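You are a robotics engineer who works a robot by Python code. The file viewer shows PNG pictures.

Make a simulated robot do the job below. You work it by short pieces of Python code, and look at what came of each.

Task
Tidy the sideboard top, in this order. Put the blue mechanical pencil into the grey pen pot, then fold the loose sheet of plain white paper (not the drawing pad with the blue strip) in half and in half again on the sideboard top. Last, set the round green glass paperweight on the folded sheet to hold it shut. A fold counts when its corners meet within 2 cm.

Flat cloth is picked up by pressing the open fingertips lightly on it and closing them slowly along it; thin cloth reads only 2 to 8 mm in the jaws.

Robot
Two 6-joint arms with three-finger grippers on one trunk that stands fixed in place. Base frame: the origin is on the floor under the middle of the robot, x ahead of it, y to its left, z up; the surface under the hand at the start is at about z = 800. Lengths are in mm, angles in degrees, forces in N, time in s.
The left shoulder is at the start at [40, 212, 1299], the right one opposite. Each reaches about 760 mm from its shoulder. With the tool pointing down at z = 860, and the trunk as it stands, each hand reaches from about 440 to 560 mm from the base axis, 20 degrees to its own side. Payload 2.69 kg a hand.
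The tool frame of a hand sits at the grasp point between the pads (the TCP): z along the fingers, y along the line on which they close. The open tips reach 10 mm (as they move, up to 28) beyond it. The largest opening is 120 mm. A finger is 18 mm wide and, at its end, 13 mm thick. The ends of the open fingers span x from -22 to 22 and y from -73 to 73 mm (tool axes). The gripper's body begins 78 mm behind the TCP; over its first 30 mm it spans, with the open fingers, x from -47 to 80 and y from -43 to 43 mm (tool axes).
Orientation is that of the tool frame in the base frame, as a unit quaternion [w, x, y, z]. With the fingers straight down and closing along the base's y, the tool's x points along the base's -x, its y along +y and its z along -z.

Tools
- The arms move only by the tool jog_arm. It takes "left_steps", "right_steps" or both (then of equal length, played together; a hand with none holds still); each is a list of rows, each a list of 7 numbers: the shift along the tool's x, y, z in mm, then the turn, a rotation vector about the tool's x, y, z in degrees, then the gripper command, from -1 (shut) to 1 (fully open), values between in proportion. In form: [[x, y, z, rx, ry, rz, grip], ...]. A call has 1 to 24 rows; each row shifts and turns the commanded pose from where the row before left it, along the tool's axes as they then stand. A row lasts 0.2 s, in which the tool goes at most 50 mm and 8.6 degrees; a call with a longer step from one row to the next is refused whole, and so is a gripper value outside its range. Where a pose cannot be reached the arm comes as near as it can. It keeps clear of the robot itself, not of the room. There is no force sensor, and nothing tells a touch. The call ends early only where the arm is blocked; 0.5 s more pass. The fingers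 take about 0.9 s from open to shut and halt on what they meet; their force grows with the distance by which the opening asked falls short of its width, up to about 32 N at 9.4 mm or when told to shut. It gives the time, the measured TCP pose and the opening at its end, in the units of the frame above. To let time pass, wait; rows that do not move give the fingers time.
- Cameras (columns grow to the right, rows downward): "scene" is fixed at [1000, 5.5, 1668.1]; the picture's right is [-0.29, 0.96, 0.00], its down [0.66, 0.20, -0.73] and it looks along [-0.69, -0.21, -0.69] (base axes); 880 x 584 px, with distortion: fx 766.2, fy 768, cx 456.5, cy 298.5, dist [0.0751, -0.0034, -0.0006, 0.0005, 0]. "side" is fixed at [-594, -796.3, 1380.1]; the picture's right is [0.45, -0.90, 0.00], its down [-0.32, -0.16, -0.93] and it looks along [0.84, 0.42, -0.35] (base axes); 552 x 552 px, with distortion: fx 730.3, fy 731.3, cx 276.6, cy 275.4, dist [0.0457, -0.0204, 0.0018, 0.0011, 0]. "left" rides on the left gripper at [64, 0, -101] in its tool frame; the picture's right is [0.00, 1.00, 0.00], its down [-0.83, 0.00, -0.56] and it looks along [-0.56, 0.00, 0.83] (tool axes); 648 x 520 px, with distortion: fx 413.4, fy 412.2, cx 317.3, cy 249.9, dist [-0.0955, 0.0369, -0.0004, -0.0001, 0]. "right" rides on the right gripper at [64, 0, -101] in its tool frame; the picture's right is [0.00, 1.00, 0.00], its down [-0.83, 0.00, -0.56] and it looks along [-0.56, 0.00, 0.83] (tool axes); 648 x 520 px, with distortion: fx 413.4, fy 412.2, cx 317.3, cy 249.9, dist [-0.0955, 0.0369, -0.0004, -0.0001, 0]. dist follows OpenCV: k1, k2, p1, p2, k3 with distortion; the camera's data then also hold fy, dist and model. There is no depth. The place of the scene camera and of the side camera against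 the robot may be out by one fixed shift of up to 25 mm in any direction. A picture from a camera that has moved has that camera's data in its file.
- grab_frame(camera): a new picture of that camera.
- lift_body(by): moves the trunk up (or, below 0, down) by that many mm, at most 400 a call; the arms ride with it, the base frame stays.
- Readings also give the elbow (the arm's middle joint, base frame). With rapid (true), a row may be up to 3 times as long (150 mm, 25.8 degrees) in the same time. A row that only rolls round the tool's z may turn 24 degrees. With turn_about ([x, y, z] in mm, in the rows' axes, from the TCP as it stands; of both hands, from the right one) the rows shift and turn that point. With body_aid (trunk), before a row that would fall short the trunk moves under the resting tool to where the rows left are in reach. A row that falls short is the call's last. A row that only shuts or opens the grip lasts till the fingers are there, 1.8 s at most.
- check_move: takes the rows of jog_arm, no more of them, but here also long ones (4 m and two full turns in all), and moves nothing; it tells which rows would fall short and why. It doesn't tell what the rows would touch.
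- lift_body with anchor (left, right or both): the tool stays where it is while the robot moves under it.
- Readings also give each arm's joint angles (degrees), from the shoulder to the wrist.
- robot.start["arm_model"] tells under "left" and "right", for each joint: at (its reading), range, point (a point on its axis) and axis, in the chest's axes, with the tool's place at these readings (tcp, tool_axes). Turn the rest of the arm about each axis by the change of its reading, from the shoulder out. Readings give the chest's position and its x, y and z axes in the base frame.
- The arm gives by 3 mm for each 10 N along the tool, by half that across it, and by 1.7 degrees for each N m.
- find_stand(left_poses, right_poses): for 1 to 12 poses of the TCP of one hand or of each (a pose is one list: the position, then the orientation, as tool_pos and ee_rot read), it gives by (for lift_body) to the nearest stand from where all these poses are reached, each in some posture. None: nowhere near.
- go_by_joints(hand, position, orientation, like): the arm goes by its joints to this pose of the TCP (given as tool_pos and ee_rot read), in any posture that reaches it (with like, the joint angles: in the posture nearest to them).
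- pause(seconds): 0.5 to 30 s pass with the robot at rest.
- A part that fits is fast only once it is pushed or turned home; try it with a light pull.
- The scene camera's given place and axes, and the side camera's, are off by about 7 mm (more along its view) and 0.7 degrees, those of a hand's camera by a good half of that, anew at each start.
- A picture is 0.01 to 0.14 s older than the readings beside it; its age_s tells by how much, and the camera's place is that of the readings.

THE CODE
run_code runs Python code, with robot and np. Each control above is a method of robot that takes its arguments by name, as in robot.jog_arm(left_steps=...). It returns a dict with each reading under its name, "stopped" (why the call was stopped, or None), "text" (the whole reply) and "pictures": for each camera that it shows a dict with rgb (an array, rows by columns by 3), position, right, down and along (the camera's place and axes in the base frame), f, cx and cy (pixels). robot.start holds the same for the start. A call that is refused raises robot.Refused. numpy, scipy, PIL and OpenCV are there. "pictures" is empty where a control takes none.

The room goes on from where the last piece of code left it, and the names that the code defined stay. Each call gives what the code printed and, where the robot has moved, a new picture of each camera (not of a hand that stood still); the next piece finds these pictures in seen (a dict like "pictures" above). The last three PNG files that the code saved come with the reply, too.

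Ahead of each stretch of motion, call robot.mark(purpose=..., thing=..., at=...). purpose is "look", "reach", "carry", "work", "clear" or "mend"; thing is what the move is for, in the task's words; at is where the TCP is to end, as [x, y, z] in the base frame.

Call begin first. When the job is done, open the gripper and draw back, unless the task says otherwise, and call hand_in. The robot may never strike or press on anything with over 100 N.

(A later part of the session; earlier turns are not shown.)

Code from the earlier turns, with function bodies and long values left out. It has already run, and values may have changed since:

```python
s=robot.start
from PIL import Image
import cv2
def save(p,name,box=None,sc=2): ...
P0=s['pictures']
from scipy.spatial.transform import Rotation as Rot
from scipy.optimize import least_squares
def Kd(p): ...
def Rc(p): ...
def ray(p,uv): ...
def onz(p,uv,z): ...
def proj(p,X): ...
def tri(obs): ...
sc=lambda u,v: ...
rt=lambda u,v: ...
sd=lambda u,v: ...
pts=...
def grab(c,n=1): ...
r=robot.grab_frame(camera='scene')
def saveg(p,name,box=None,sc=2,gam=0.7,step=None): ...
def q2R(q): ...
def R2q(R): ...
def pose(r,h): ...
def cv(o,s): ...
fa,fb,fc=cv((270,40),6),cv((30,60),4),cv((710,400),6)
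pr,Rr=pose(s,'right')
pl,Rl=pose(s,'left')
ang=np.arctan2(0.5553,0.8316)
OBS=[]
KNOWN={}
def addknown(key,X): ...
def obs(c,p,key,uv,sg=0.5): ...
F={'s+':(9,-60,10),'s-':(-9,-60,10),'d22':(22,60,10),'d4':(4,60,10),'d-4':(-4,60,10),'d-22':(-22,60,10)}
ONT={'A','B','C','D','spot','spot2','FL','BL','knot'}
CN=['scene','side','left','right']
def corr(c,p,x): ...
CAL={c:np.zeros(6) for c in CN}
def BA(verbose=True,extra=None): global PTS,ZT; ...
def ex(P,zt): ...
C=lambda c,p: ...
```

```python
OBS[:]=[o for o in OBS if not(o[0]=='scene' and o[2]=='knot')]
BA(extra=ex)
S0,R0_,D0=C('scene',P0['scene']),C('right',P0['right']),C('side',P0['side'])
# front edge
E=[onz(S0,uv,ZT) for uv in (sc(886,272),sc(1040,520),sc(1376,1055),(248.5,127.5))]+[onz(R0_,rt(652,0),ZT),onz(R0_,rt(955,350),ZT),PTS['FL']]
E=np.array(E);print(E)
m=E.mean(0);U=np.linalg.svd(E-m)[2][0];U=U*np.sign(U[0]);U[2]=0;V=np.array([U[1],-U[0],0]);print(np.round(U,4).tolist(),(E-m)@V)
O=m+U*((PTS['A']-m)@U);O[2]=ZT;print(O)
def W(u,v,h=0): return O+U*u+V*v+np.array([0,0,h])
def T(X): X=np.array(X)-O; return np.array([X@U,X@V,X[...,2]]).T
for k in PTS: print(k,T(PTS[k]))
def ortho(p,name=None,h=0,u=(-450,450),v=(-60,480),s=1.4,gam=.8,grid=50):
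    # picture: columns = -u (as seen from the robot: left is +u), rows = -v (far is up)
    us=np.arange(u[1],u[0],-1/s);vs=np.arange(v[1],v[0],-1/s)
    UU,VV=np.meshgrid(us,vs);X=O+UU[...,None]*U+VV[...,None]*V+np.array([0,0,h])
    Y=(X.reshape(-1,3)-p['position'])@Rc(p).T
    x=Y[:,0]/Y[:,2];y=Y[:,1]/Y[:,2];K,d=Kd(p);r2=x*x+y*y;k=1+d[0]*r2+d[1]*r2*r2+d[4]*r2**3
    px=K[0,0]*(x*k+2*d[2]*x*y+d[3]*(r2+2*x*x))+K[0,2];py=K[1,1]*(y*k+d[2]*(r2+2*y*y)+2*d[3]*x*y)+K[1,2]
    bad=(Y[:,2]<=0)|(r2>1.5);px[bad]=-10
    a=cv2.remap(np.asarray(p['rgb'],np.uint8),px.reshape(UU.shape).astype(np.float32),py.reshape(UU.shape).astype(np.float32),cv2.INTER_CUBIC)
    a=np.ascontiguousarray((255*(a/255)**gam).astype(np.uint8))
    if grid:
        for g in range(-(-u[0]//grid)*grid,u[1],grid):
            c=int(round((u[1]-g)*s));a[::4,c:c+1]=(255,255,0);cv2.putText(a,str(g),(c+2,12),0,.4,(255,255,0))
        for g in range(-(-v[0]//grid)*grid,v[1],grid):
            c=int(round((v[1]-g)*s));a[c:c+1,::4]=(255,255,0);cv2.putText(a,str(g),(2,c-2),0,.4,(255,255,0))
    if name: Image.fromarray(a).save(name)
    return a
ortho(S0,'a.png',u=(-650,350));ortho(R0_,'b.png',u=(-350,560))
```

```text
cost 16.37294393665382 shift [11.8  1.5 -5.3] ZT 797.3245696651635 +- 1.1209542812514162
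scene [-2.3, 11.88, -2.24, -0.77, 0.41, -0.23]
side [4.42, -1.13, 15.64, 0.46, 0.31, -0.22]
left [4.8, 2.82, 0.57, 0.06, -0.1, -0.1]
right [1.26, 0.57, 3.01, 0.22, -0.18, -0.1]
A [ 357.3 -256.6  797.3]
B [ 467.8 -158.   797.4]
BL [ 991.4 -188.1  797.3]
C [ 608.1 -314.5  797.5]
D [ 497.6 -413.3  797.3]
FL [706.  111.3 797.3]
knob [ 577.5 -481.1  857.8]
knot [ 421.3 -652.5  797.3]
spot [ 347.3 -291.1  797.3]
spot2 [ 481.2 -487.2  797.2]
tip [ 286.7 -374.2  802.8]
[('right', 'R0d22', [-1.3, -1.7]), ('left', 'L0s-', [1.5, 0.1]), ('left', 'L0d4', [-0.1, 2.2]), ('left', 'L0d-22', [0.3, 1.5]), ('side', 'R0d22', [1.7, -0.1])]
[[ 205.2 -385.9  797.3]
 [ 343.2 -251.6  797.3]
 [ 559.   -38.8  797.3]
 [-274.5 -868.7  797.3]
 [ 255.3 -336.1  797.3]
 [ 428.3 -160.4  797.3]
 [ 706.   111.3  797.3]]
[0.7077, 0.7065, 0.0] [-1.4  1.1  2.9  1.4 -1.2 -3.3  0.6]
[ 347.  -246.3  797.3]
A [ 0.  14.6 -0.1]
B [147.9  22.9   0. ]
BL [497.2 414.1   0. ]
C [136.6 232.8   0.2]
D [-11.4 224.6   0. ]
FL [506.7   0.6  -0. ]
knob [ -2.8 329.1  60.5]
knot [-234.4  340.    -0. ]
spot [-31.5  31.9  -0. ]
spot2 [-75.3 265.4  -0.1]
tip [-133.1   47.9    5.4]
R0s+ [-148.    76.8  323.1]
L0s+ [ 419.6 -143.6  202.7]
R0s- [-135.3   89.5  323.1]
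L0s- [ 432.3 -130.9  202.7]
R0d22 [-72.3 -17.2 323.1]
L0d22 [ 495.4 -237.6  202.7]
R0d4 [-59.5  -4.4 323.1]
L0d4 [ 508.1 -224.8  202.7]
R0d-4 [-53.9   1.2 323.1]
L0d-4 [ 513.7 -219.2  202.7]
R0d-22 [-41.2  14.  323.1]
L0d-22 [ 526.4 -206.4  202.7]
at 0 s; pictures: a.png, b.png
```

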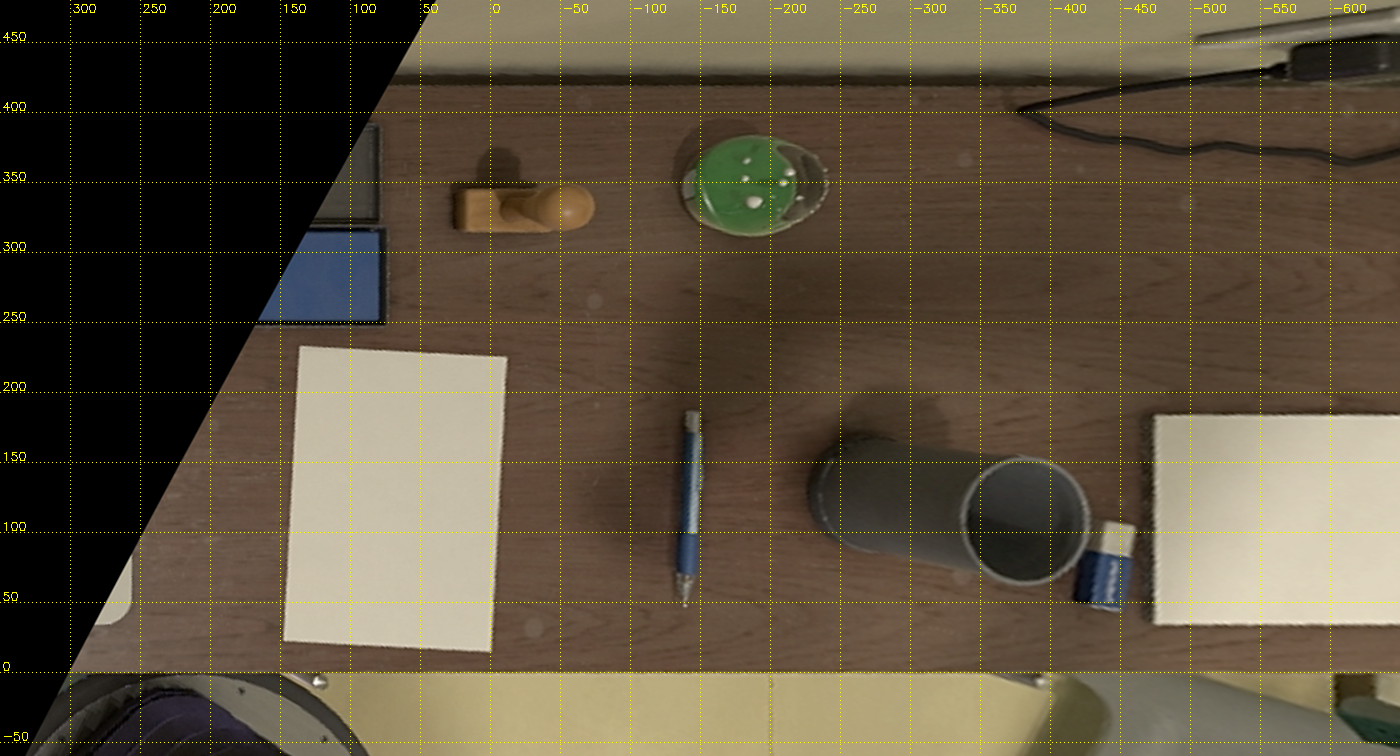

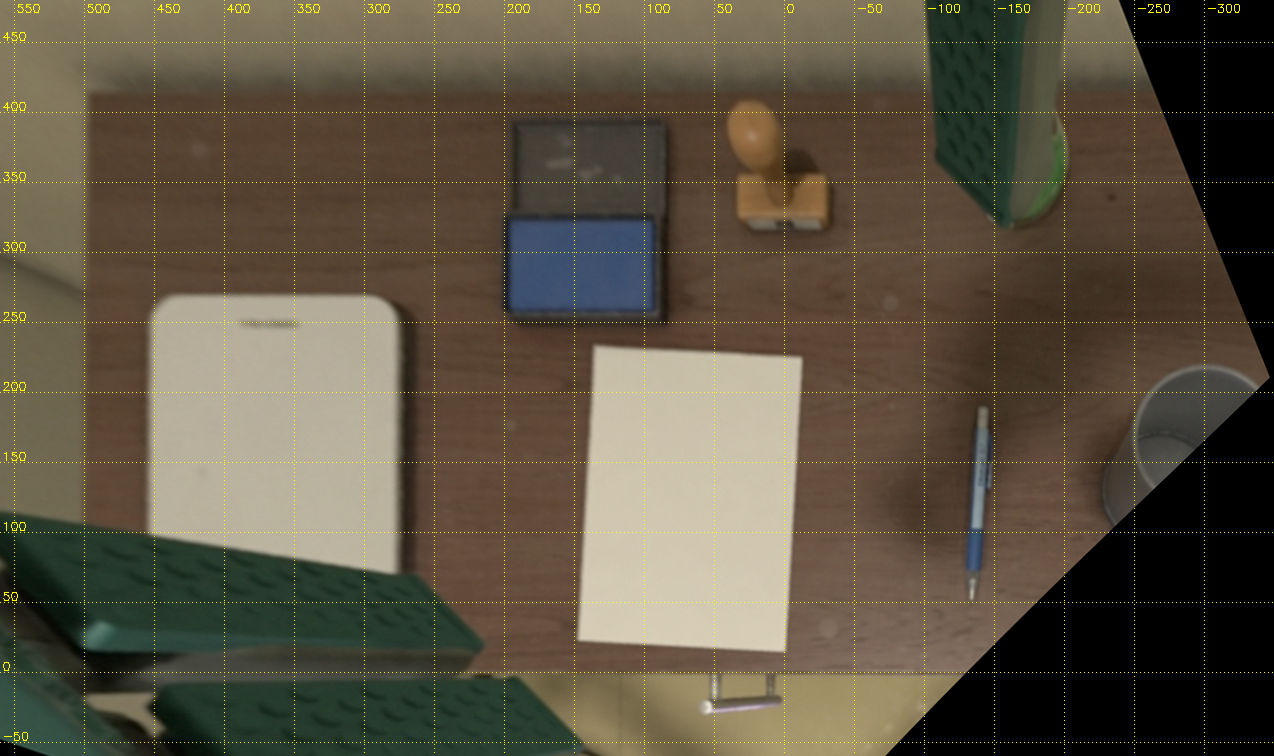

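```python
def tt(p,uv,h): return T(onz(p,uv,ZT+h))
# pot rim: points in three cameras
rim={'scene':[sc(501,152),sc(590,87),sc(664,125),sc(570,192),sc(520,180),sc(640,168)],
     'side':[sd(564,440),sd(655,401),sd(749,455),sd(660,489)],
     'right':[(80,58.5),(121,10),(110,45),(40,43),(13,2)]}
cams={'scene':S0,'side':D0,'right':R0_}
def f(x): return [np.linalg.norm(tt(cams[c],uv,x[2])[:2]-x[:2])-x[3] for c in rim for uv in rim[c]]
so=least_squares(f,[-268,128,95,40]);print('pot',so.x,so.fun);POT=so.x
sil={'scene':[sc(139,538),sc(215,453),sc(303,520),sc(165,475),sc(280,474)],'side':[sd(873,410),sd(940,339),sd(1014,415),sd(893,360),sd(992,360)],'right':[(57.5,215),(88,190),(68,197)]}
def f(x):
    r=[]
    for c in sil:
        for uv in sil[c]:
            o,v=ray(cams[c],uv);r.append(np.linalg.norm(np.cross(W(*x[:3])-o,v))-x[3])
    return r
so=least_squares(f,[-165,345,25,35]);print('weight',so.x,so.fun);PW=so.x
print('pencil end',T(tri([(S0,sc(578,467)),(R0_,(189,132))])[0]),tt(R0_,(189,132),5),tt(S0,sc(578,467),5),'tip',tt(R0_,rt(571,74),5),tt(S0,sc(848,377),5))
print('lamp head', T(tri([(S0,(197,5)),(D0,(560,362))])[0]))
AM=s['arm_model'];IDX=[0,1,3,4,5,6]
def fk(h,q,chest,full=False):
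    m=AM[h];R=np.eye(3);t=np.zeros(3);P=[]
    for i in IDX:
        a=np.array(m['axis'][i]);a=a/np.linalg.norm(a);p=np.array(m['point'][i])
        P.append((R@p+t+chest,R@a))
        Ri=Rot.from_rotvec(a*np.radians(q[i]-m['at'][i])).as_matrix()
        t=R@(p-Ri@p)+t;R=R@Ri
    pos=R@np.array(m['tcp'])+t+chest;Rt=R@np.array(m['tool_axes']).T
    return (pos,Rt,P) if full else (pos,Rt)
def ik(h,pos,R,q0,chest,it=60):
    q=np.array(q0,float);lo,hi=np.array(AM[h]['range']).T
    for _ in range(it):
        p,Rt,P=fk(h,q,chest,True)
        e=np.r_[pos-p,200*Rot.from_matrix(R@Rt.T).as_rotvec()]
        if np.linalg.norm(e)<.3: break
        J=np.array([np.r_[np.cross(a,p-o),200*a] for o,a in P]).T
        d=np.degrees(J.T@np.linalg.solve(J@J.T+25*np.eye(6),e));d*=min(1,15/np.abs(d).max())
        q[IDX]+=d;q=np.clip(q,lo,hi)
    return q,np.linalg.norm(e)
def allik(h,pos,R,chest,n=25):
    lo,hi=np.array(AM[h]['range']).T;out=[];rg=np.random.default_rng(0)
    for _ in range(n):
        q,e=ik(h,pos,R,rg.uniform(lo,hi),chest)
        if e<1 and all(np.abs(q-o).max()>3 for o in out): out.append(q)
    return out
CH=np.array(s['chest position'])
print(fk('right',s['right_joint angles'],CH)[0],fk('left',s['left_joint angles'],CH)[0])
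Z=np.array([0,0,1.])
def D(u,v,h): return U*u+V*v+Z*h
def ori(z,x):
    z=np.array(z,float);z/=np.linalg.norm(z);x=np.array(x,float);x-=z*(x@z);x/=np.linalg.norm(x);return np.array([x,np.cross(z,x),z]).T
cs=lambda a:np.cos(np.radians(a));sn=lambda a:np.sin(np.radians(a))
for a in (0,20,35):
  for sx in (1,-1):
    R1=ori(D(0,-sn(a),-cs(a)),D(0,sx,0));R2=ori(D(0,cs(a),-sn(a)),D(0,0,sx))
    print(a,sx,'pick',allik('right',W(-138,150,28),R1,CH),'\n   pot',allik('right',W(-268,105,130),R2,CH))
```

```text
pot [-266.1  128.5   97.5   40.2] [-0.3  0.   1.1  0.6  0.1  0.3 -0.1 -0.2  1.1 -0.7 -0.3 -0.7 -0.6  0.4 -0.6]
weight [-163.8  345.9   25.4   35.3] [-1.6 -0.2  0.3 -0.5 -0.2 -0.6  1.1  0.9 -0.6  1.2 -0.9  0.8  0.2]
pencil end [-142.2  187.3    3.3] [-142.5  187.     5. ] [-140.1  187.     5. ] tip [-133.1   47.6    5. ] [-132.9   47.7    5. ]
lamp head [-675.7   68.7  342.7]
[ 305.4 -346.3 1129.2] [ 552.3  211.1 1009. ]
0 1 pick [array([  14.1,   36.4,    0. ,   70.5, -144.8,   88.3,   33.6]), array([  14.1,   36.5,    0. ,   70.6,   35.2,  -88.3, -146.4])] 
   pot [array([-40.8,  28.7,   0. ,  96.5, -90.2, -57.4, -47.1]), array([-40.7,  28.7,   0. ,  96.5,  89.8,  57.4, 132.9])]
0 -1 pick [array([  14.2,   36.4,    0. ,   70.5, -144.8,   88.3, -146.4]), array([ 14.1,  36.4,   0. ,  70.6,  35.2, -88.3,  33.6])] 
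   pot [array([-40.8,  28.7,   0. ,  96.6, -90.2, -57.4, 132.8]), array([-40.7,  28.7,   0. ,  96.5,  89.8,  57.4, -47.2])]
20 1 pick [] 
   pot [array([-50.3,  44.3,   0. , 115.6, -52.2, -59.3, -66.5]), array([-50.3,  44.3,   0. , 115.5, 127.8,  59.3, 113.5])]
20 -1 pick [] 
   pot [array([-50.4,  44.3,   0. , 115.6, -52.3, -59.4, 113.6]), array([-50.3,  44.3,   0. , 115.5, 127.8,  59.3, -66.5])]
35 1 pick [] 
   pot [array([-59.2,  67.4,   0. , 123.8, -26.6, -66.3, -60.1]), array([-59.1,  67.2,   0. , 123.8, 153.4,  66.3, 119.7])]
35 -1 pick [] 
   pot [array([-59.1,  67.2,   0. , 123.8, -26.6, -66.3, 119.7]), array([-59.1,  67.2,   0. , 123.8, 153.4,  66.3, -60.3])]
at 0 s; pictures: none, as the robot has not moved
```

```python
from scipy.spatial.transform import Slerp, RotationSpline
from scipy.interpolate import PchipInterpolator
CMD={'right':[pr.copy(),Rr.copy(),1.0],'left':[pl.copy(),Rl.copy(),1.0]}
LAST=s
def G(mm): return float(np.clip(mm/60-1,-1,1))
def dense(start,wps,vmax,wmax,ease=True,n=None):
    Ps=[start[0]];Rs=[start[1]];Gs=[start[2]]
    for w in wps:
        Ps.append(np.array(w[0],float) if w[0] is not None else Ps[-1]);Rs.append(w[1] if w[1] is not None else Rs[-1]);Gs.append(w[2] if len(w)>2 and w[2] is not None else Gs[-1])
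    t=[0]
    for i in range(1,len(Ps)):
        t.append(t[-1]+max(np.linalg.norm(Ps[i]-Ps[i-1])/vmax,np.degrees(Rot.from_matrix(Rs[i]@Rs[i-1].T).magnitude())/wmax,1e-3))
    t=np.array(t);fp=PchipInterpolator(t,np.array([T(p) for p in Ps]));fr=Slerp(t,Rot.from_matrix(np.array(Rs)))
    N=n or max(1,int(np.ceil(t[-1]+(1.5 if ease and t[-1]>1.5 else 0))))
    w=np.ones(N)
    if ease and N>=4: w[0]=.5;w[-1]=.4;w[-2]=.75
    ts=np.minimum(np.cumsum(w)/w.sum()*t[-1],t[-1])
    return [(W(*fp(x)),fr(x).as_matrix(),float(np.interp(x,t,Gs))) for x in ts]
def rows_of(start,L):
    p,R=start[0],start[1];out=[]
    for P_,R_,g in L:
        out.append([*map(float,R.T@(P_-p)),*map(float,np.degrees(Rot.from_matrix(R.T@R_).as_rotvec())),float(g)]);p,R=P_,R_
    return out
def sim(h,L,q,chest,show=True):
    out=[]
    for P_,R_,g in L:
        q,e=ik(h,P_,R_,q,chest);out.append(np.r_[q,e])
        if show: print(np.round(T(P_)),np.round(q),round(e,1),'elbow',np.round(T(fk(h,q,chest,True)[2][2][0])))
    return q,np.array(out)
pd=D(-8,139.3,0);pd/=np.linalg.norm(pd)
Rpick=ori(-Z,-pd)
for dz in (0,-150):
    ch=CH+Z*dz
    st=[pr+Z*dz,Rr,1]
    L=dense(st,[(W(-139,152,100),Rpick),(W(-139,152,28),None)],35,6)
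    q,o=sim('right',L,s['right_joint angles'],ch,False);print(dz,'pick',q,o[:,-1].max())
    for yaw in (-30,0,30,60):
        zt=D(-sn(yaw),cs(yaw),0);R2=ori(zt,-Z)
        L2=dense(L[-1],[(W(-139,152,70),None),(W(-266,128,225)-24*zt,R2),(W(-266,128,125)-24*zt,None)],35,6)
        q2,o=sim('right',L2,q,ch,False);print('  yaw',yaw,len(L2),q2,o[:,-1].max(),np.abs(np.diff(o[:,:7],axis=0)).max(0),np.round(T(fk('right',q2,ch,True)[2][2][0])))
ch=CH-150*Z
print('pinch',allik('right',W(60,-25,8),ori(D(0,cs(30),-sn(30)),U),ch),allik('right',W(60,-25,8),ori(D(0,cs(30),-sn(30)),-U),ch))
for sx in (1,-1):
    print('vert',sx,allik('right',W(70,85,130),ori(-Z,sx*V),ch),'end',allik('right',W(-40,85,40),ori(D(sn(40),0,-cs(40)),sx*V),ch))
for v in (20,85,150):
  for pit in (35,50):
    zt=D(0,cs(pit),-sn(pit));print('left',v,pit,allik('left',W(60,v,0)-24*zt,ori(zt,Z),ch))
```

```text
0 pick [-66.  138.8   0.   80.1 164.  -14.3  21.7] 187.36410738934563
  yaw -30 22 [ -46.9   41.9    0.    77.6 -126.1  -55.3  172. ] 258.7079052972508 [15.9 27.4  0.  10.  45.7 40.3 39.5] [-431. -200.  331.]
  yaw 0 21 [-39.9  27.7   0.   95.3 -91.6 -56.9 133.5] 156.59971092001365 [ 9.  18.8  0.   9.4 43.3 11.1 41.2] [-392. -246.  283.]
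  yaw 30 22 [ -66.   147.     0.   118.2   55.3 -103.   172. ] 229.35224249483207 [ 2.5  3.1  0.   7.1 37.6  9.4 38.3] [-139.   40.  575.]
  yaw 60 23 [-66.  147.    0.   96.1  84.6 -76.5 172. ] 185.0236800812881 [ 0.9  2.1  0.   5.9 31.2  6.8 34.1] [-139.   40.  575.]
-150 pick [-54.  129.3   0.   92.9 126.  -34.2  52.3] 0.02410726430983564
  yaw -30 22 [-59.   80.9   0.  120.5 -89.4 -99.9 153. ] 402.5216668113967 [ 29.1  26.4   0.    7.5 115.3  58.8  78.9] [-416.  -53.  302.]
  yaw 0 21 [-66.   67.9   0.  133.2 -60.4 -94.4 124.6] 115.0509629012454 [15.8 18.9  0.   7.7 28.4 23.1 13.1] [-449. -111.  280.]
  yaw 30 22 [ -66.   147.     0.   134.6   51.4 -115.   172. ] 108.46844011634012 [10.8 10.1  0.   6.8 13.8  9.3 16.9] [-139.   40.  425.]
  yaw 60 23 [-66.  147.    0.  112.2  86.7 -88.  172. ] 93.33333647828591 [ 6.6  2.4  0.   5.4 10.7  5.  13.6] [-139.   40.  425.]
pinch [] []
vert 1 [] end [array([ -12. ,   68.2,    0. ,  109.7,   87.4,  -51. , -125.2]), array([-49.5, 111.8,   0. , 109.7,  10.1,   9.1, -23.6]), array([-12. ,  68.1,   0. , 109.7, -92.6,  51.1,  54.8])]
vert -1 [] end [array([ -11.9,   68.1,    0. ,  109.7,  -92.7,   51.1, -125.2]), array([-49.5, 111.9,   0. , 109.6,  10.3,   9.1, 156.3]), array([-12. ,  68.1,   0. , 109.7,  87.3, -51.1,  54.8])]
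left 20 35 []
left 20 50 []
left 85 35 []
left 85 50 []
left 150 35 []
left 150 50 []
at 0 s; pictures: none, as the robot has not moved
```

```python
def rotm(a,deg):
    t=np.radians(deg);K=np.array([[0,-a[2],a[1]],[a[2],0,-a[0]],[-a[1],a[0],0]]);return np.eye(3)+np.sin(t)*K+(1-np.cos(t))*K@K
def sub(a,p,d,c):
    # angles t with d.(Rot(a,t)p)=c
    pp=p-a*(a@p);A=d@pp;B=d@np.cross(a,p);Cc=c-(d@a)*(a@p);r=np.hypot(A,B)
    if abs(Cc)>r: return []
    b=np.arctan2(B,A);e=np.arccos(Cc/r);return [np.degrees(b+e),np.degrees(b-e)]
def ang_about(a,p,q):
    p=p-a*(a@p);q=q-a*(a@q);return np.degrees(np.arctan2(a@np.cross(p,q),p@q))
GM={}
for h in AM:
    m=AM[h];ax=[np.array(a)/max(np.linalg.norm(a),1e-9) for a in m['axis']];pt=[np.array(p) for p in m['point']]
    Rt=np.array(m['tool_axes']).T;GM[h]=(ax,pt,Rt,Rt.T@(pt[5]-np.array(m['tcp'])),np.array(m['at']),np.array(m['range']))
def aik(h,pos,R,chest):
    ax,pt,Rt,wo,at,rg=GM[h];S=pt[1];E=pt[3];Wr=pt[5]
    w=pos+R@wo-chest-S;out=[]
    def fit(i,d):
        q=(at[i]+d+180)%360-180;return q if rg[i,0]<=q<=rg[i,1] else None
    for d3 in sub(ax[3],Wr-E,E-S,(w@w-(Wr-E)@(Wr-E)-(E-S)@(E-S))/2):
        q3=fit(3,d3)
        if q3 is None: continue
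        R3=rotm(ax[3],d3);w1=E-S+R3@(Wr-E)
        for d1 in sub(ax[1],w1,ax[0],ax[0]@w):
            q1=fit(1,d1)
            if q1 is None: continue
            R1=rotm(ax[1],d1);d0=ang_about(ax[0],R1@w1,w);q0=fit(0,d0)
            if q0 is None: continue
            M=(rotm(ax[0],d0)@R1@R3).T@R@Rt.T;tg=M@ax[6]
            for d5 in sub(ax[5],ax[6],ax[4],ax[4]@tg):
                q5=fit(5,d5)
                if q5 is None: continue
                R5=rotm(ax[5],d5);d4=ang_about(ax[4],R5@ax[6],tg);q4=fit(4,d4)
                if q4 is None: continue
                M6=(rotm(ax[4],d4)@R5).T@M;d6=ang_about(ax[6],ax[5],M6@ax[5]);q6=fit(6,d6)
                if q6 is None: continue
                out.append(np.array([q0,q1,0,q3,q4,q5,q6]))
    return out
def margin(h,q):
    rg=GM[h][5];m=np.minimum(q-rg[:,0],rg[:,1]-q);m[3]-=8*(q[3]<60);return m[IDX].min()
print(aik('right',W(-139,152,28),Rpick,CH))
def tz(pitch,yaw): return D(cs(pitch)*sn(yaw),cs(pitch)*cs(yaw),-sn(pitch))  # yaw 0: pointing +v, 90: +u
for dz in (60,0,-100,-200):
    print('LEFT trunk',dz,'max pitch reachable; cols u=0..250')
    for v in (130,100,70,40,10,-20):
        row=[]
        for u in range(0,251,25):
            best=0
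            for pit in range(60,14,-5):
                if any(margin('left',q)>1.5 for yaw in (-75,-60,-45,-30,-15,0) for q in aik('left',W(u,v,0)-24*tz(pit,yaw),ori(tz(pit,yaw),Z),CH+Z*dz)): best=pit;break
            row.append(best)
        print(v,row)
for dz in (60,0,-100):
  for hh in (20,100):
    print('RIGHT trunk',dz,'h',hh,'vertical margin; cols u=-150..200')
    for v in (340,250,200,150,100,50,0):
        print(v,[int(max([margin('right',q) for x in (U,V) for q in aik('right',W(u,v,hh+24),ori(-Z,x),CH+Z*dz) if q[1]<90]+[-1])) for u in range(-150,201,50)])
```

```text
[array([  14.5,   36.5,    0. ,   69.8, -144.8,   88.1, -143.5]), array([ 14.5,  36.5,   0. ,  69.8,  35.2, -88.1,  36.5])]
LEFT trunk 60 max pitch reachable; cols u=0..250
130 [0, 0, 0, 0, 0, 0, 0, 0, 0, 0, 0]
100 [0, 0, 0, 0, 0, 0, 0, 0, 0, 0, 0]
70 [0, 0, 0, 0, 0, 0, 0, 0, 0, 0, 0]
40 [0, 0, 0, 0, 0, 0, 0, 0, 0, 0, 0]
10 [0, 0, 0, 0, 0, 0, 0, 0, 0, 0, 0]
-20 [0, 0, 0, 0, 0, 0, 45, 40, 45, 50, 0]
LEFT trunk 0 max pitch reachable; cols u=0..250
130 [0, 0, 0, 0, 0, 0, 0, 0, 0, 0, 0]
100 [0, 0, 0, 0, 0, 0, 0, 0, 0, 0, 0]
70 [0, 0, 0, 0, 0, 0, 0, 0, 0, 0, 0]
40 [0, 0, 0, 0, 0, 0, 0, 0, 0, 40, 0]
10 [0, 0, 0, 0, 0, 35, 45, 40, 45, 55, 50]
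-20 [0, 0, 20, 35, 40, 45, 45, 50, 60, 60, 60]
LEFT trunk -100 max pitch reachable; cols u=0..250
130 [0, 0, 0, 0, 0, 0, 0, 0, 0, 0, 0]
100 [0, 0, 0, 0, 0, 0, 0, 0, 0, 0, 0]
70 [0, 0, 0, 0, 0, 0, 0, 15, 25, 35, 45]
40 [0, 0, 0, 0, 0, 20, 25, 35, 45, 55, 50]
10 [0, 0, 0, 15, 25, 30, 40, 45, 55, 55, 60]
-20 [0, 0, 20, 25, 35, 40, 45, 55, 60, 60, 60]
LEFT trunk -200 max pitch reachable; cols u=0..250
130 [0, 0, 0, 0, 0, 0, 0, 0, 0, 15, 0]
100 [0, 0, 0, 0, 0, 0, 0, 20, 30, 15, 30]
70 [0, 0, 0, 0, 0, 20, 30, 20, 30, 45, 45]
40 [0, 0, 0, 0, 0, 20, 30, 40, 45, 50, 55]
10 [0, 0, 0, 0, 20, 30, 40, 45, 45, 55, 60]
-20 [0, 0, 0, 15, 25, 30, 40, 45, 55, 60, 60]
RIGHT trunk 60 h 20 vertical margin; cols u=-150..200
340 [-1, -1, -1, -1, -1, -1, -1, -1]
250 [-1, -1, -1, -1, -1, -1, -1, -1]
200 [13, -1, -1, -1, -1, -1, -1, -1]
150 [35, 34, 36, 22, -1, -1, -1, -1]
100 [32, 29, 28, 30, 31, -1, -1, -1]
50 [31, 26, 24, 24, 27, 22, -1, -1]
0 [29, 23, 21, 20, 22, 17, 14, -1]
RIGHT trunk 60 h 100 vertical margin; cols u=-150..200
340 [-1, -1, -1, -1, -1, -1, -1, -1]
250 [-1, -1, -1, -1, -1, -1, -1, -1]
200 [25, 24, 25, 21, -1, -1, -1, -1]
150 [21, 18, 16, 18, 23, 9, -1, -1]
100 [21, 14, 11, 11, 14, 20, 18, -1]
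50 [21, 11, 7, 6, 8, 13, 18, 7]
0 [20, 8, 3, 2, 4, 8, 12, 9]
RIGHT trunk 0 h 20 vertical margin; cols u=-150..200
340 [-1, -1, -1, -1, -1, -1, -1, -1]
250 [-1, -1, -1, -1, -1, -1, -1, -1]
200 [29, 28, 29, -1, -1, -1, -1, -1]
150 [24, 21, 21, 23, 29, -1, -1, -1]
100 [23, 18, 15, 15, 19, 25, -1, -1]
50 [23, 15, 11, 10, 12, 17, 18, -1]
0 [21, 12, 7, 6, 8, 13, 13, 10]
RIGHT trunk 0 h 100 vertical margin; cols u=-150..200
340 [-1, -1, -1, -1, -1, -1, -1, -1]
250 [21, 23, 9, -1, -1, -1, -1, -1]
200 [14, 12, 12, 16, 22, -1, -1, -1]
150 [13, 7, 5, 6, 10, 17, -1, -1]
100 [15, 5, 0, -1, 1, 7, 15, -1]
50 [17, 2, -1, -1, -1, 0, 7, 14]
0 [16, -1, -1, -1, -1, -1, 2, 8]
RIGHT trunk -100 h 20 vertical margin; cols u=-150..200
340 [-1, -1, -1, -1, -1, -1, -1, -1]
250 [17, 18, 20, -1, -1, -1, -1, -1]
200 [11, 8, 8, 11, 19, -1, -1, -1]
150 [11, 4, 1, 2, 6, 13, -1, -1]
100 [14, 2, -1, -1, -1, 3, 11, -1]
50 [17, 0, -1, -1, -1, -1, 3, 13]
0 [13, -1, -1, -1, -1, -1, -1, 6]
RIGHT trunk -100 h 100 vertical margin; cols u=-150..200
340 [-1, -1, -1, -1, -1, -1, -1, -1]
250 [4, 4, 7, 15, -1, -1, -1, -1]
200 [-1, -1, -1, -1, 4, 14, -1, -1]
150 [1, -1, -1, -1, -1, -1, 10, -1]
100 [8, -1, -1, -1, -1, -1, -1, 11]
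50 [18, -1, -1, -1, -1, -1, -1, -1]
0 [-1, -1, -1, -1, -1, -1, -1, -1]
at 0 s; pictures: none, as the robot has not moved
```

```python
def track(h,L,q,chest,show=False):
    out=[];q=np.array(q,float)
    for i,(P_,R_,g) in enumerate(L):
        S_=aik(h,P_,R_,chest)
        if not S_: 
            if show: print(i,np.round(T(P_)),'NONE')
            out.append(np.r_[q,-99,0]);continue
        q2=min(S_,key=lambda a:np.abs(a-q).sum());d=np.abs(q2-q).max();q=q2;out.append(np.r_[q,margin(h,q),d])
        if show: print(i,np.round(T(P_)),np.round(q),'m',round(margin(h,q)),'d',round(d),'elbow',np.round(T(fk(h,q,chest,True)[2][2][0])))
    return q,np.array(out)
q0=np.array(s['right_joint angles'])
for hh in (150,180):
    S_=aik('right',W(-139,152,hh),Rpick,CH);print(hh,S_)
    for q1 in S_:
        if q1[5]>0: continue
        for a in np.linspace(0,1,9):
            p,R,P=fk('right',q0+(q1-q0)*a,CH,True);print('   ',np.round(T(p)),np.round([R[:,2]@U,R[:,2]@V,R[2,2]],2),np.round(T(P[2][0])))
for yaw in (-30,-15,0,20):
    st=[W(-139,152,26),Rpick,-1];q=aik('right',st[0],Rpick,CH)[1]
    zt=tz(0,yaw);R2=ori(zt,-Z)
    L2=dense(st,[(W(-139,152,70),None),(W(-266,128,225)-19*zt,R2),(W(-266,128,125)-19*zt,None)],35,6)
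    q2,o=track('right',L2,q,CH,yaw==0);print('yaw',yaw,q2,o[:,7].min(),o[:,8].max())
```

```text
150 [array([ -61. ,  131.7,    0. ,   90.2,  -48.6,   28.9, -131.3]), array([-61. , 131.7,   0. ,  90.2, 131.3, -28.9,  48.7]), array([  16.2,   48.3,    0. ,   90.2, -131.6,  106.4, -131.5]), array([  16.2,   48.3,    0. ,   90.2,   48.4, -106.3,   48.5])]
    [-100.   41.  332.] [-0. -0. -1.] [-288.  -30.  683.]
    [-95.  54. 313.] [ 0. -0. -1.] [-276.  -17.  674.]
    [-93.  68. 292.] [ 0.  -0.1 -1. ] [-265.   -6.  663.]
    [-93.  82. 270.] [ 0.  -0.1 -1. ] [-255.    5.  651.]
    [-96.  96. 247.] [ 0.  -0.1 -1. ] [-245.   16.  637.]
    [-102.  110.  223.] [ 0.  -0.1 -1. ] [-237.   25.  622.]
    [-111.  125.  199.] [ 0. -0. -1.] [-229.   33.  606.]
    [-124.  139.  174.] [ 0. -0. -1.] [-223.   39.  589.]
    [-139.  152.  150.] [ 0.  0. -1.] [-218.   45.  571.]
    [-100.   41.  332.] [-0. -0. -1.] [-288.  -30.  683.]
    [-113.   79.  332.] [ 0.1  0.1 -1. ] [-327.  -22.  647.]
    [-129.  113.  325.] [ 0.1  0.1 -1. ] [-356.  -17.  603.]
    [-146.  142.  310.] [ 0.1  0.2 -1. ] [-374.  -14.  554.]
    [-161.  164.  288.] [ 0.1  0.2 -1. ] [-381.  -13.  503.]
    [-170.  177.  257.] [ 0.1  0.2 -1. ] [-375.  -14.  451.]
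    [-170.  179.  222.] [ 0.1  0.1 -1. ] [-357.  -16.  402.]
    [-160.  171.  185.] [ 0.   0.1 -1. ] [-329.  -21.  358.]
    [-139.  152.  150.] [-0.  0. -1.] [-291.  -28.  321.]
180 [array([ -53.6,  129.1,    0. ,   93.1,  -54.3,   34.6, -127.5]), array([-53.6, 129.1,   0. ,  93.1, 125.7, -34.6,  52.5]), array([  18.4,   50.9,    0. ,   93.1, -128.3,  110.3, -129.1]), array([  18.4,   50.9,    0. ,   93.1,   51.7, -110.3,   50.9])]
    [-100.   41.  332.] [-0. -0. -1.] [-288.  -30.  683.]
    [-96.  55. 316.] [ 0. -0. -1.] [-279.  -19.  675.]
    [-95.  69. 299.] [ 0. -0. -1.] [-271.   -9.  665.]
    [-96.  83. 280.] [ 0. -0. -1.] [-263.    1.  654.]
    [-99.  97. 261.] [ 0. -0. -1.] [-257.   10.  642.]
    [-105.  111.  241.] [ 0. -0. -1.] [-250.   18.  629.]
    [-114.  125.  221.] [ 0. -0. -1.] [-245.   26.  616.]
    [-125.  139.  200.] [ 0. -0. -1.] [-241.   32.  602.]
    [-139.  152.  180.] [ 0.  0. -1.] [-237.   38.  588.]
    [-100.   41.  332.] [-0. -0. -1.] [-288.  -30.  683.]
    [-114.   76.  333.] [ 0.   0.1 -1. ] [-327.  -23.  648.]
    [-131.  108.  328.] [ 0.1  0.1 -1. ] [-356.  -18.  606.]
    [-147.  135.  316.] [ 0.1  0.1 -1. ] [-374.  -15.  559.]
    [-161.  156.  297.] [ 0.1  0.2 -1. ] [-381.  -13.  510.]
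    [-169.  168.  271.] [ 0.1  0.2 -1. ] [-376.  -12.  460.]
    [-169.  172.  241.] [ 0.1  0.1 -1. ] [-359.  -13.  412.]
    [-159.  167.  209.] [ 0.   0.1 -1. ] [-331.  -15.  370.]
    [-139.  152.  180.] [-0.  0. -1.] [-294.  -19.  333.]
yaw -30 [-20.2  14.9   0.   92.1 -79.8 -76.4 108.7] 10.9559731111259 9.314869225907614
yaw -15 [-30.7  20.6   0.   95.9 -83.  -65.2 117.9] 7.526607738459688 10.259177171608911
0 [-139.  152.   45.] [ 14.  38.   0.  74.  37. -91.  38.] m 24 d 4 elbow [-263.  -53.  283.]
1 [-139.  152.   74.] [ 13.  41.   0.  81.  39. -95.  42.] m 20 d 7 elbow [-276.  -50.  291.]
2 [-141.  151.   92.] [  8.  44.   0.  91.  39. -94.  48.] m 21 d 10 elbow [-298.  -56.  295.]
3 [-146.  150.  108.] [  2.  48.   0. 100.  38. -91.  54.] m 24 d 9 elbow [-322.  -61.  304.]
4 [-153.  147.  124.] [ -4.  52.   0. 108.  36. -88.  61.] m 27 d 8 elbow [-346.  -65.  319.]
5 [-162.  144.  139.] [-11.  58.   0. 115.  34. -84.  69.] m 29 d 8 elbow [-370.  -65.  341.]
6 [-173.  141.  153.] [-19.  65.   0. 121.  29. -79.  80.] m 23 d 10 elbow [-391.  -62.  373.]
7 [-184.  137.  166.] [-29.  74.   0. 127.  22. -74.  94.] m 17 d 14 elbow [-403.  -51.  417.]
8 [-196.  133.  177.] NONE
9 [-209.  128.  188.] NONE
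10 [-221.  124.  197.] NONE
11 [-232.  120.  205.] NONE
12 [-243.  117.  212.] NONE
13 [-252.  114.  217.] [-65.  77.   0. 134. -37. -88. 128.] m 1 d 60 elbow [-430.  -73.  446.]
14 [-259.  111.  221.] [-61.  65.   0. 131. -48. -83. 121.] m 5 d 12 elbow [-448. -119.  416.]
15 [-264.  110.  224.] [-58.  56.   0. 127. -58. -79. 119.] m 8 d 10 elbow [-453. -155.  391.]
16 [-266.  109.  225.] [-55.  49.   0. 123. -68. -74. 120.] m 11 d 10 elbow [-450. -183.  367.]
17 [-266.  109.  214.] [-52.  45.   0. 119. -72. -71. 121.] m 14 d 5 elbow [-443. -199.  350.]
18 [-266.  109.  177.] [-47.  36.   0. 109. -79. -63. 124.] m 19 d 9 elbow [-424. -225.  318.]
19 [-266.  109.  142.] [-42.  31.   0. 100. -87. -58. 130.] m 24 d 9 elbow [-403. -239.  293.]
20 [-266.  109.  125.] [-39.  28.   0.  95. -91. -57. 134.] m 27 d 5 elbow [-392. -242.  283.]
yaw 0 [-39.3  28.2   0.   94.7 -91.  -56.6 133.5] -99.0 59.825447896894985
yaw 20 [ -45.9   38.2    0.    85.4 -112.2  -52.5  163.2] -99.0 131.7862707982609
at 0 s; pictures: none, as the robot has not moved
```

```python
def report(r,hs=('right',)):
    for h in hs:
        p,R=pose(r,h);c=CMD[h]
        print(h,'t',r['time'],'uvh',T(p),'err(uvh)',T(O+p-c[0]),'rot err',np.round(np.degrees(Rot.from_matrix(R@c[1].T).as_rotvec()),1),'gap',r[h+'_finger_gap'],'q',r[h+'_joint angles'],'stopped',r['stopped'])
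robot.mark(purpose='reach',thing='blue mechanical pencil',at=W(-139,152,26).tolist())
tgt=W(-139,152,140)
r=robot.go_by_joints(hand='right',position=tgt.tolist(),orientation=R2q(Rpick),like=[16,48,0,90,48,-106,48])
CMD['right']=[tgt,Rpick,1.0];LAST=r;report(r);print(r['text'])
```

```text
right t 2.5 uvh [-138.6  153.1  140.4] err(uvh) [0.4 1.1 0.4] rot err [-0.1  0.  -0.2] gap 120.1 q [15.7, 47.2, 0.0, 88.8, 46.8, -105.0, 47.6] stopped None
time: 2.5
left_tool_pos: [551.9, 211.6, 1009.8]
left_ee_rot: [0.0, 0.001, 1.0, 0.001]
left_finger_gap: 119.9
left_joint angles: [63.3, 0.0, 0.0, 42.4, -0.1, -105.7, 0.0]
left_elbow: [314.6, 213.9, 1192.4]
right_tool_pos: [357.1, -452.5, 937.7]
right_ee_rot: [0.0, 0.411, 0.912, -0.001]
right_finger_gap: 120.1
right_joint angles: [15.7, 47.2, 0.0, 88.8, 46.8, -105.0, 47.6]
right_elbow: [121.2, -424.0, 1112.4]
trunk travel left (down, up): [-425.0, 72.0]
chest position: [0.9, -1.2, 1297.5]
chest axes: [[1.0, 0.0001, -0.0002], [-0.0001, 1.0, 0.0001], [0.0002, -0.0001, 1.0]]
at 3 s; pictures: scene, right, side
```

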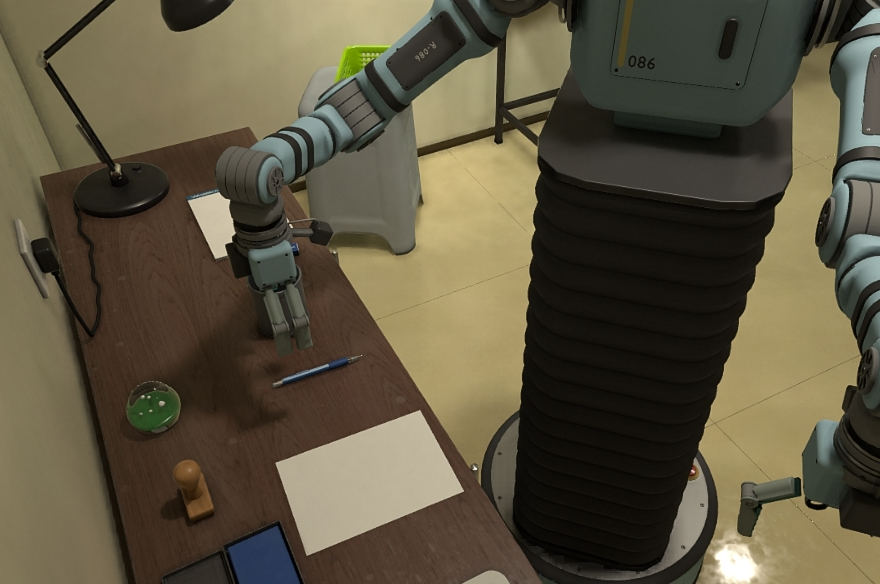

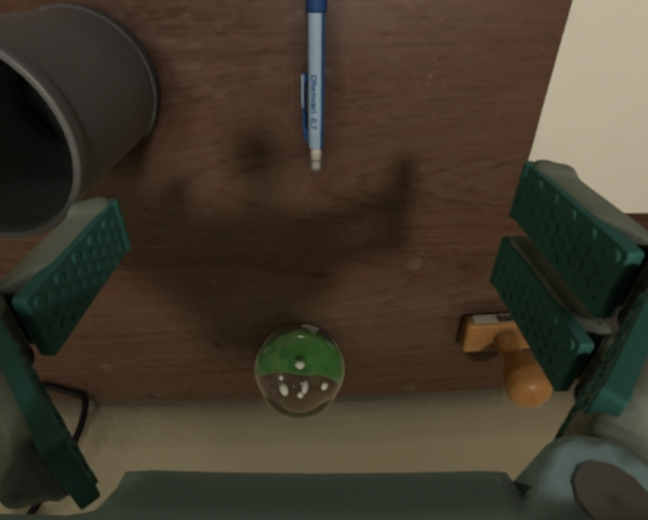

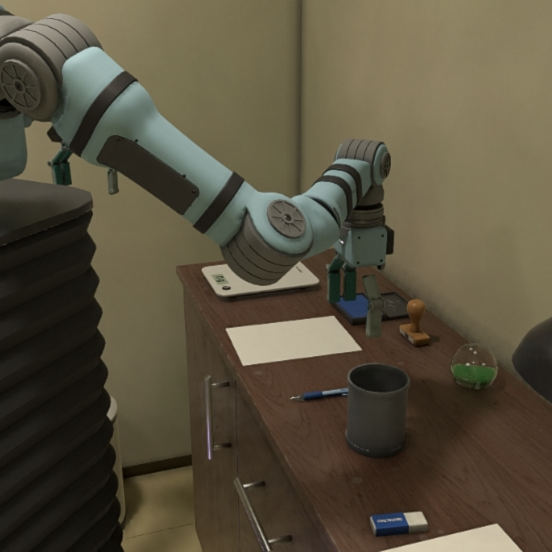

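```python
P1=dict(seen);r1=r
p_,R_=pose(r,'right');c=P1['right'];print(R_.T@(c['position']-p_));print((Rc(c)@R_*1000))
R1_=C('right',P1['right'])
for k in ('spot2','knot','knob','D','A'): print(k,proj(R1_,PTS[k]))
saveg(P1['right'],'a.png',(200,0,520,430),3,step=20)
ortho(R1_,'b.png',u=(-320,60),v=(60,430),s=3,h=0)
saveg(P1['side'],'c.png',(300,230,420,350),8,step=20)
```

```text
[ 65.4  -1.5 -99.8]
[[   3.7 1000.     0.8]
 [-830.5    3.5 -557. ]
 [-556.9    1.4  830.5]]
spot2 [[414.1 262.2]]
knot [[214.4 343.5]]
knob [[527.2 382.5]]
D [[513.9 208.1]]
A [[ 672.7 -301.1]]
at 3 s; pictures: a.png, b.png, c.png
```

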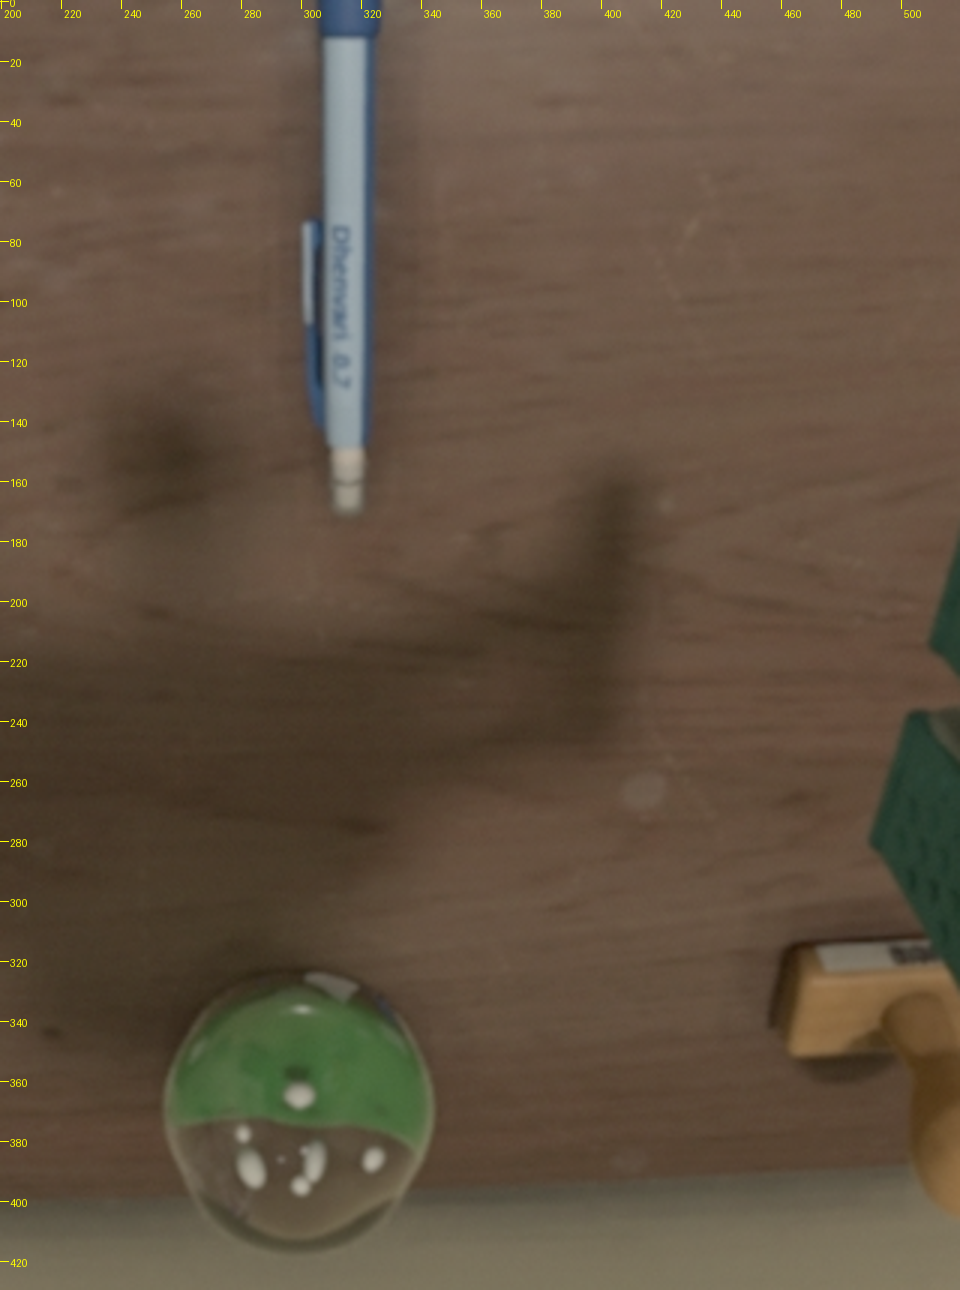

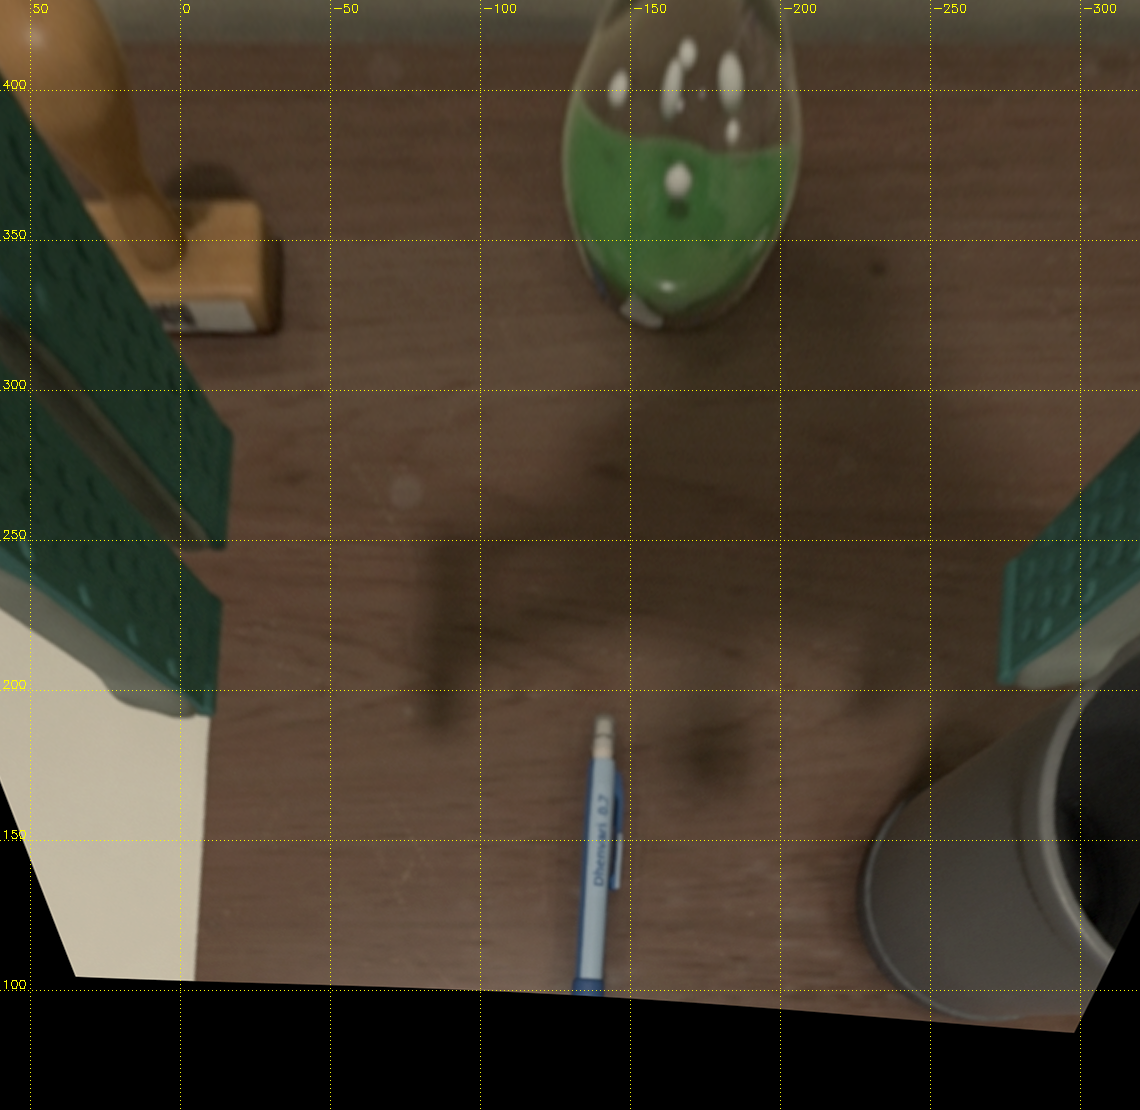

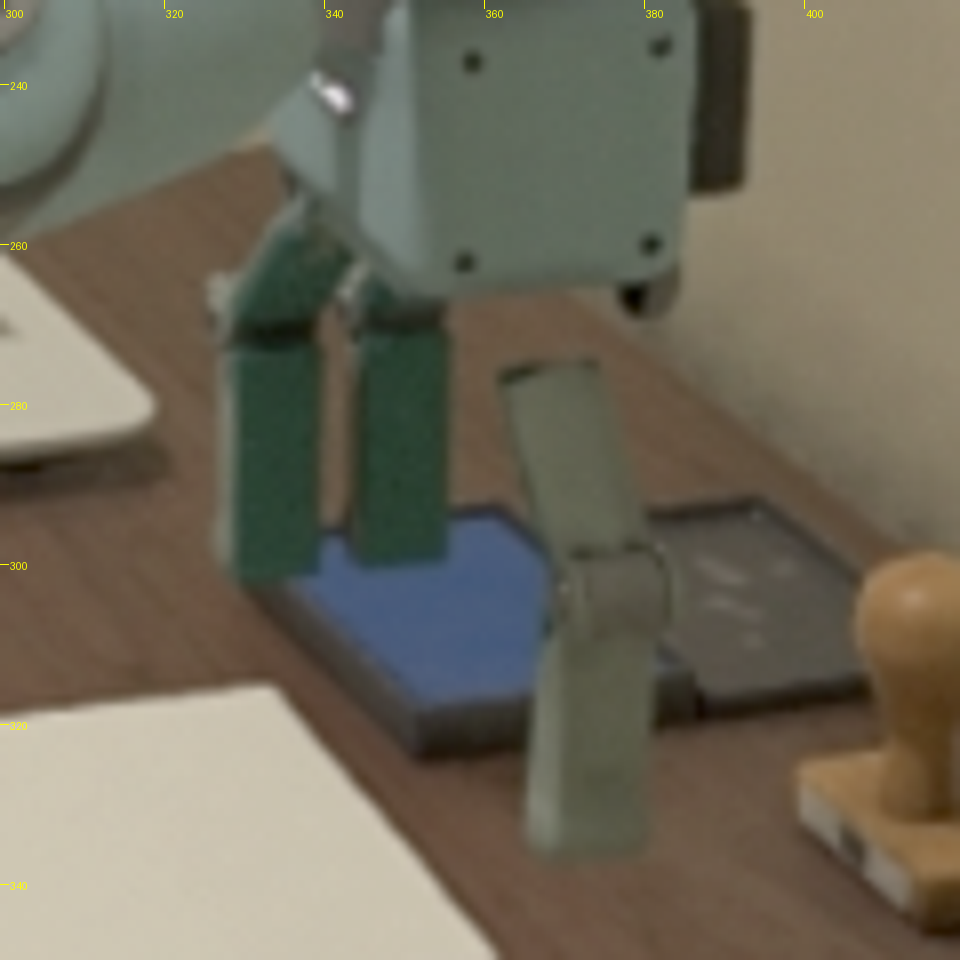

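```python
obs('right',P1['right'],'spot2',(414,263),.7);obs('right',P1['right'],'knot',(216.5,343.5),.7)
obs('right',P1['right'],'knob',(528,381.5),1.5)
p1_=(pose(r1,'right')[0]+tgt)/2
for k,X in F.items(): addknown('R1'+k,p1_+Rpick@np.array(X))
fs=cv((300,230),8)
for k,uv in {'R1d22':fs(236,581),'R1d-22':fs(447,561),'R1d4':fs(322,573),'R1d-4':fs(353,569)}.items(): obs('side',P1['side'],k,uv,.7)
O_=O.copy();BA(extra=ex,verbose=True)
def play(right=None,left=None,quiet=False,**kw):
    global LAST
    Ls={h:L for h,L in (('right',right),('left',left)) if L}
    n=max(len(L) for L in Ls.values())
    for h in Ls: Ls[h]=list(Ls[h])+[Ls[h][-1]]*(n-len(Ls[h]))
    for i in range(0,n,24):
        a={h+'_steps':rows_of(CMD[h],L[i:i+24]) for h,L in Ls.items()}
        r=robot.jog_arm(**a,**kw);LAST=r
        for h,L in Ls.items(): CMD[h]=list(L[min(i+24,n)-1])
        if r['stopped']: print('STOPPED',r['text']);break
    if not quiet: report(r,tuple(Ls))
    return r
def path(h,wps,v=35,w=6,**k): return dense(CMD[h],wps,v,w,**k)
def hold(h,g=None,n=1): return [(CMD[h][0],CMD[h][1],CMD[h][2] if g is None else g)]*n
robot.mark(purpose='reach',thing='blue mechanical pencil',at=W(-139,152,28).tolist())
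r=play(path('right',[(W(-139,152,52),None,G(32))],v=22))
P2=r['pictures'];r2=r
```

```text
cost 20.403663600865926 shift [12.6  2.1 -5.5] ZT 798.3087964221731 +- 0.7324975861305382
scene [-1.19, 12.34, -2.56, -0.8, 0.48, -0.23]
side [5.17, -1.41, 17.19, 0.43, 0.34, -0.12]
left [4.84, 2.78, 0.53, 0.09, -0.07, -0.09]
right [1.1, 0.38, 2.72, 0.38, -0.22, -0.07]
A [ 358.  -256.7  798.2]
B [ 468.5 -158.   798.3]
BL [ 994.1 -186.9  798.3]
C [ 608.9 -314.3  798.6]
D [ 498.5 -413.2  798.4]
FL [705.7 111.3 798.3]
knob [ 578.2 -480.8  858.6]
knot [ 422.8 -651.9  798.2]
spot [ 348.  -291.2  798.3]
spot2 [ 481.8 -487.6  798.2]
tip [ 287.5 -374.2  803.7]
[('right', 'R0s+', [0.7, -1.4]), ('right', 'R0d22', [-1.4, -1.9]), ('right', 'R0d-4', [-1.3, -1.4]), ('left', 'L0s+', [0.8, -1.2]), ('left', 'L0s-', [1.6, 0.0]), ('left', 'L0d4', [-0.0, 2.1]), ('left', 'L0d-22', [0.3, 1.4]), ('scene', 'R0s+', [1.3, 0.1]), ('side', 'R0d22', [1.5, 0.4])]
right t 4.2 uvh [-138.1  153.2   53.6] err(uvh) [0.9 1.2 1.6] rot err [ 0.   0.1 -0.1] gap 32.6 q [14.6, 38.5, 0.0, 73.9, 37.0, -92.0, 38.5] stopped None
at 4 s; pictures: scene, right, side
```

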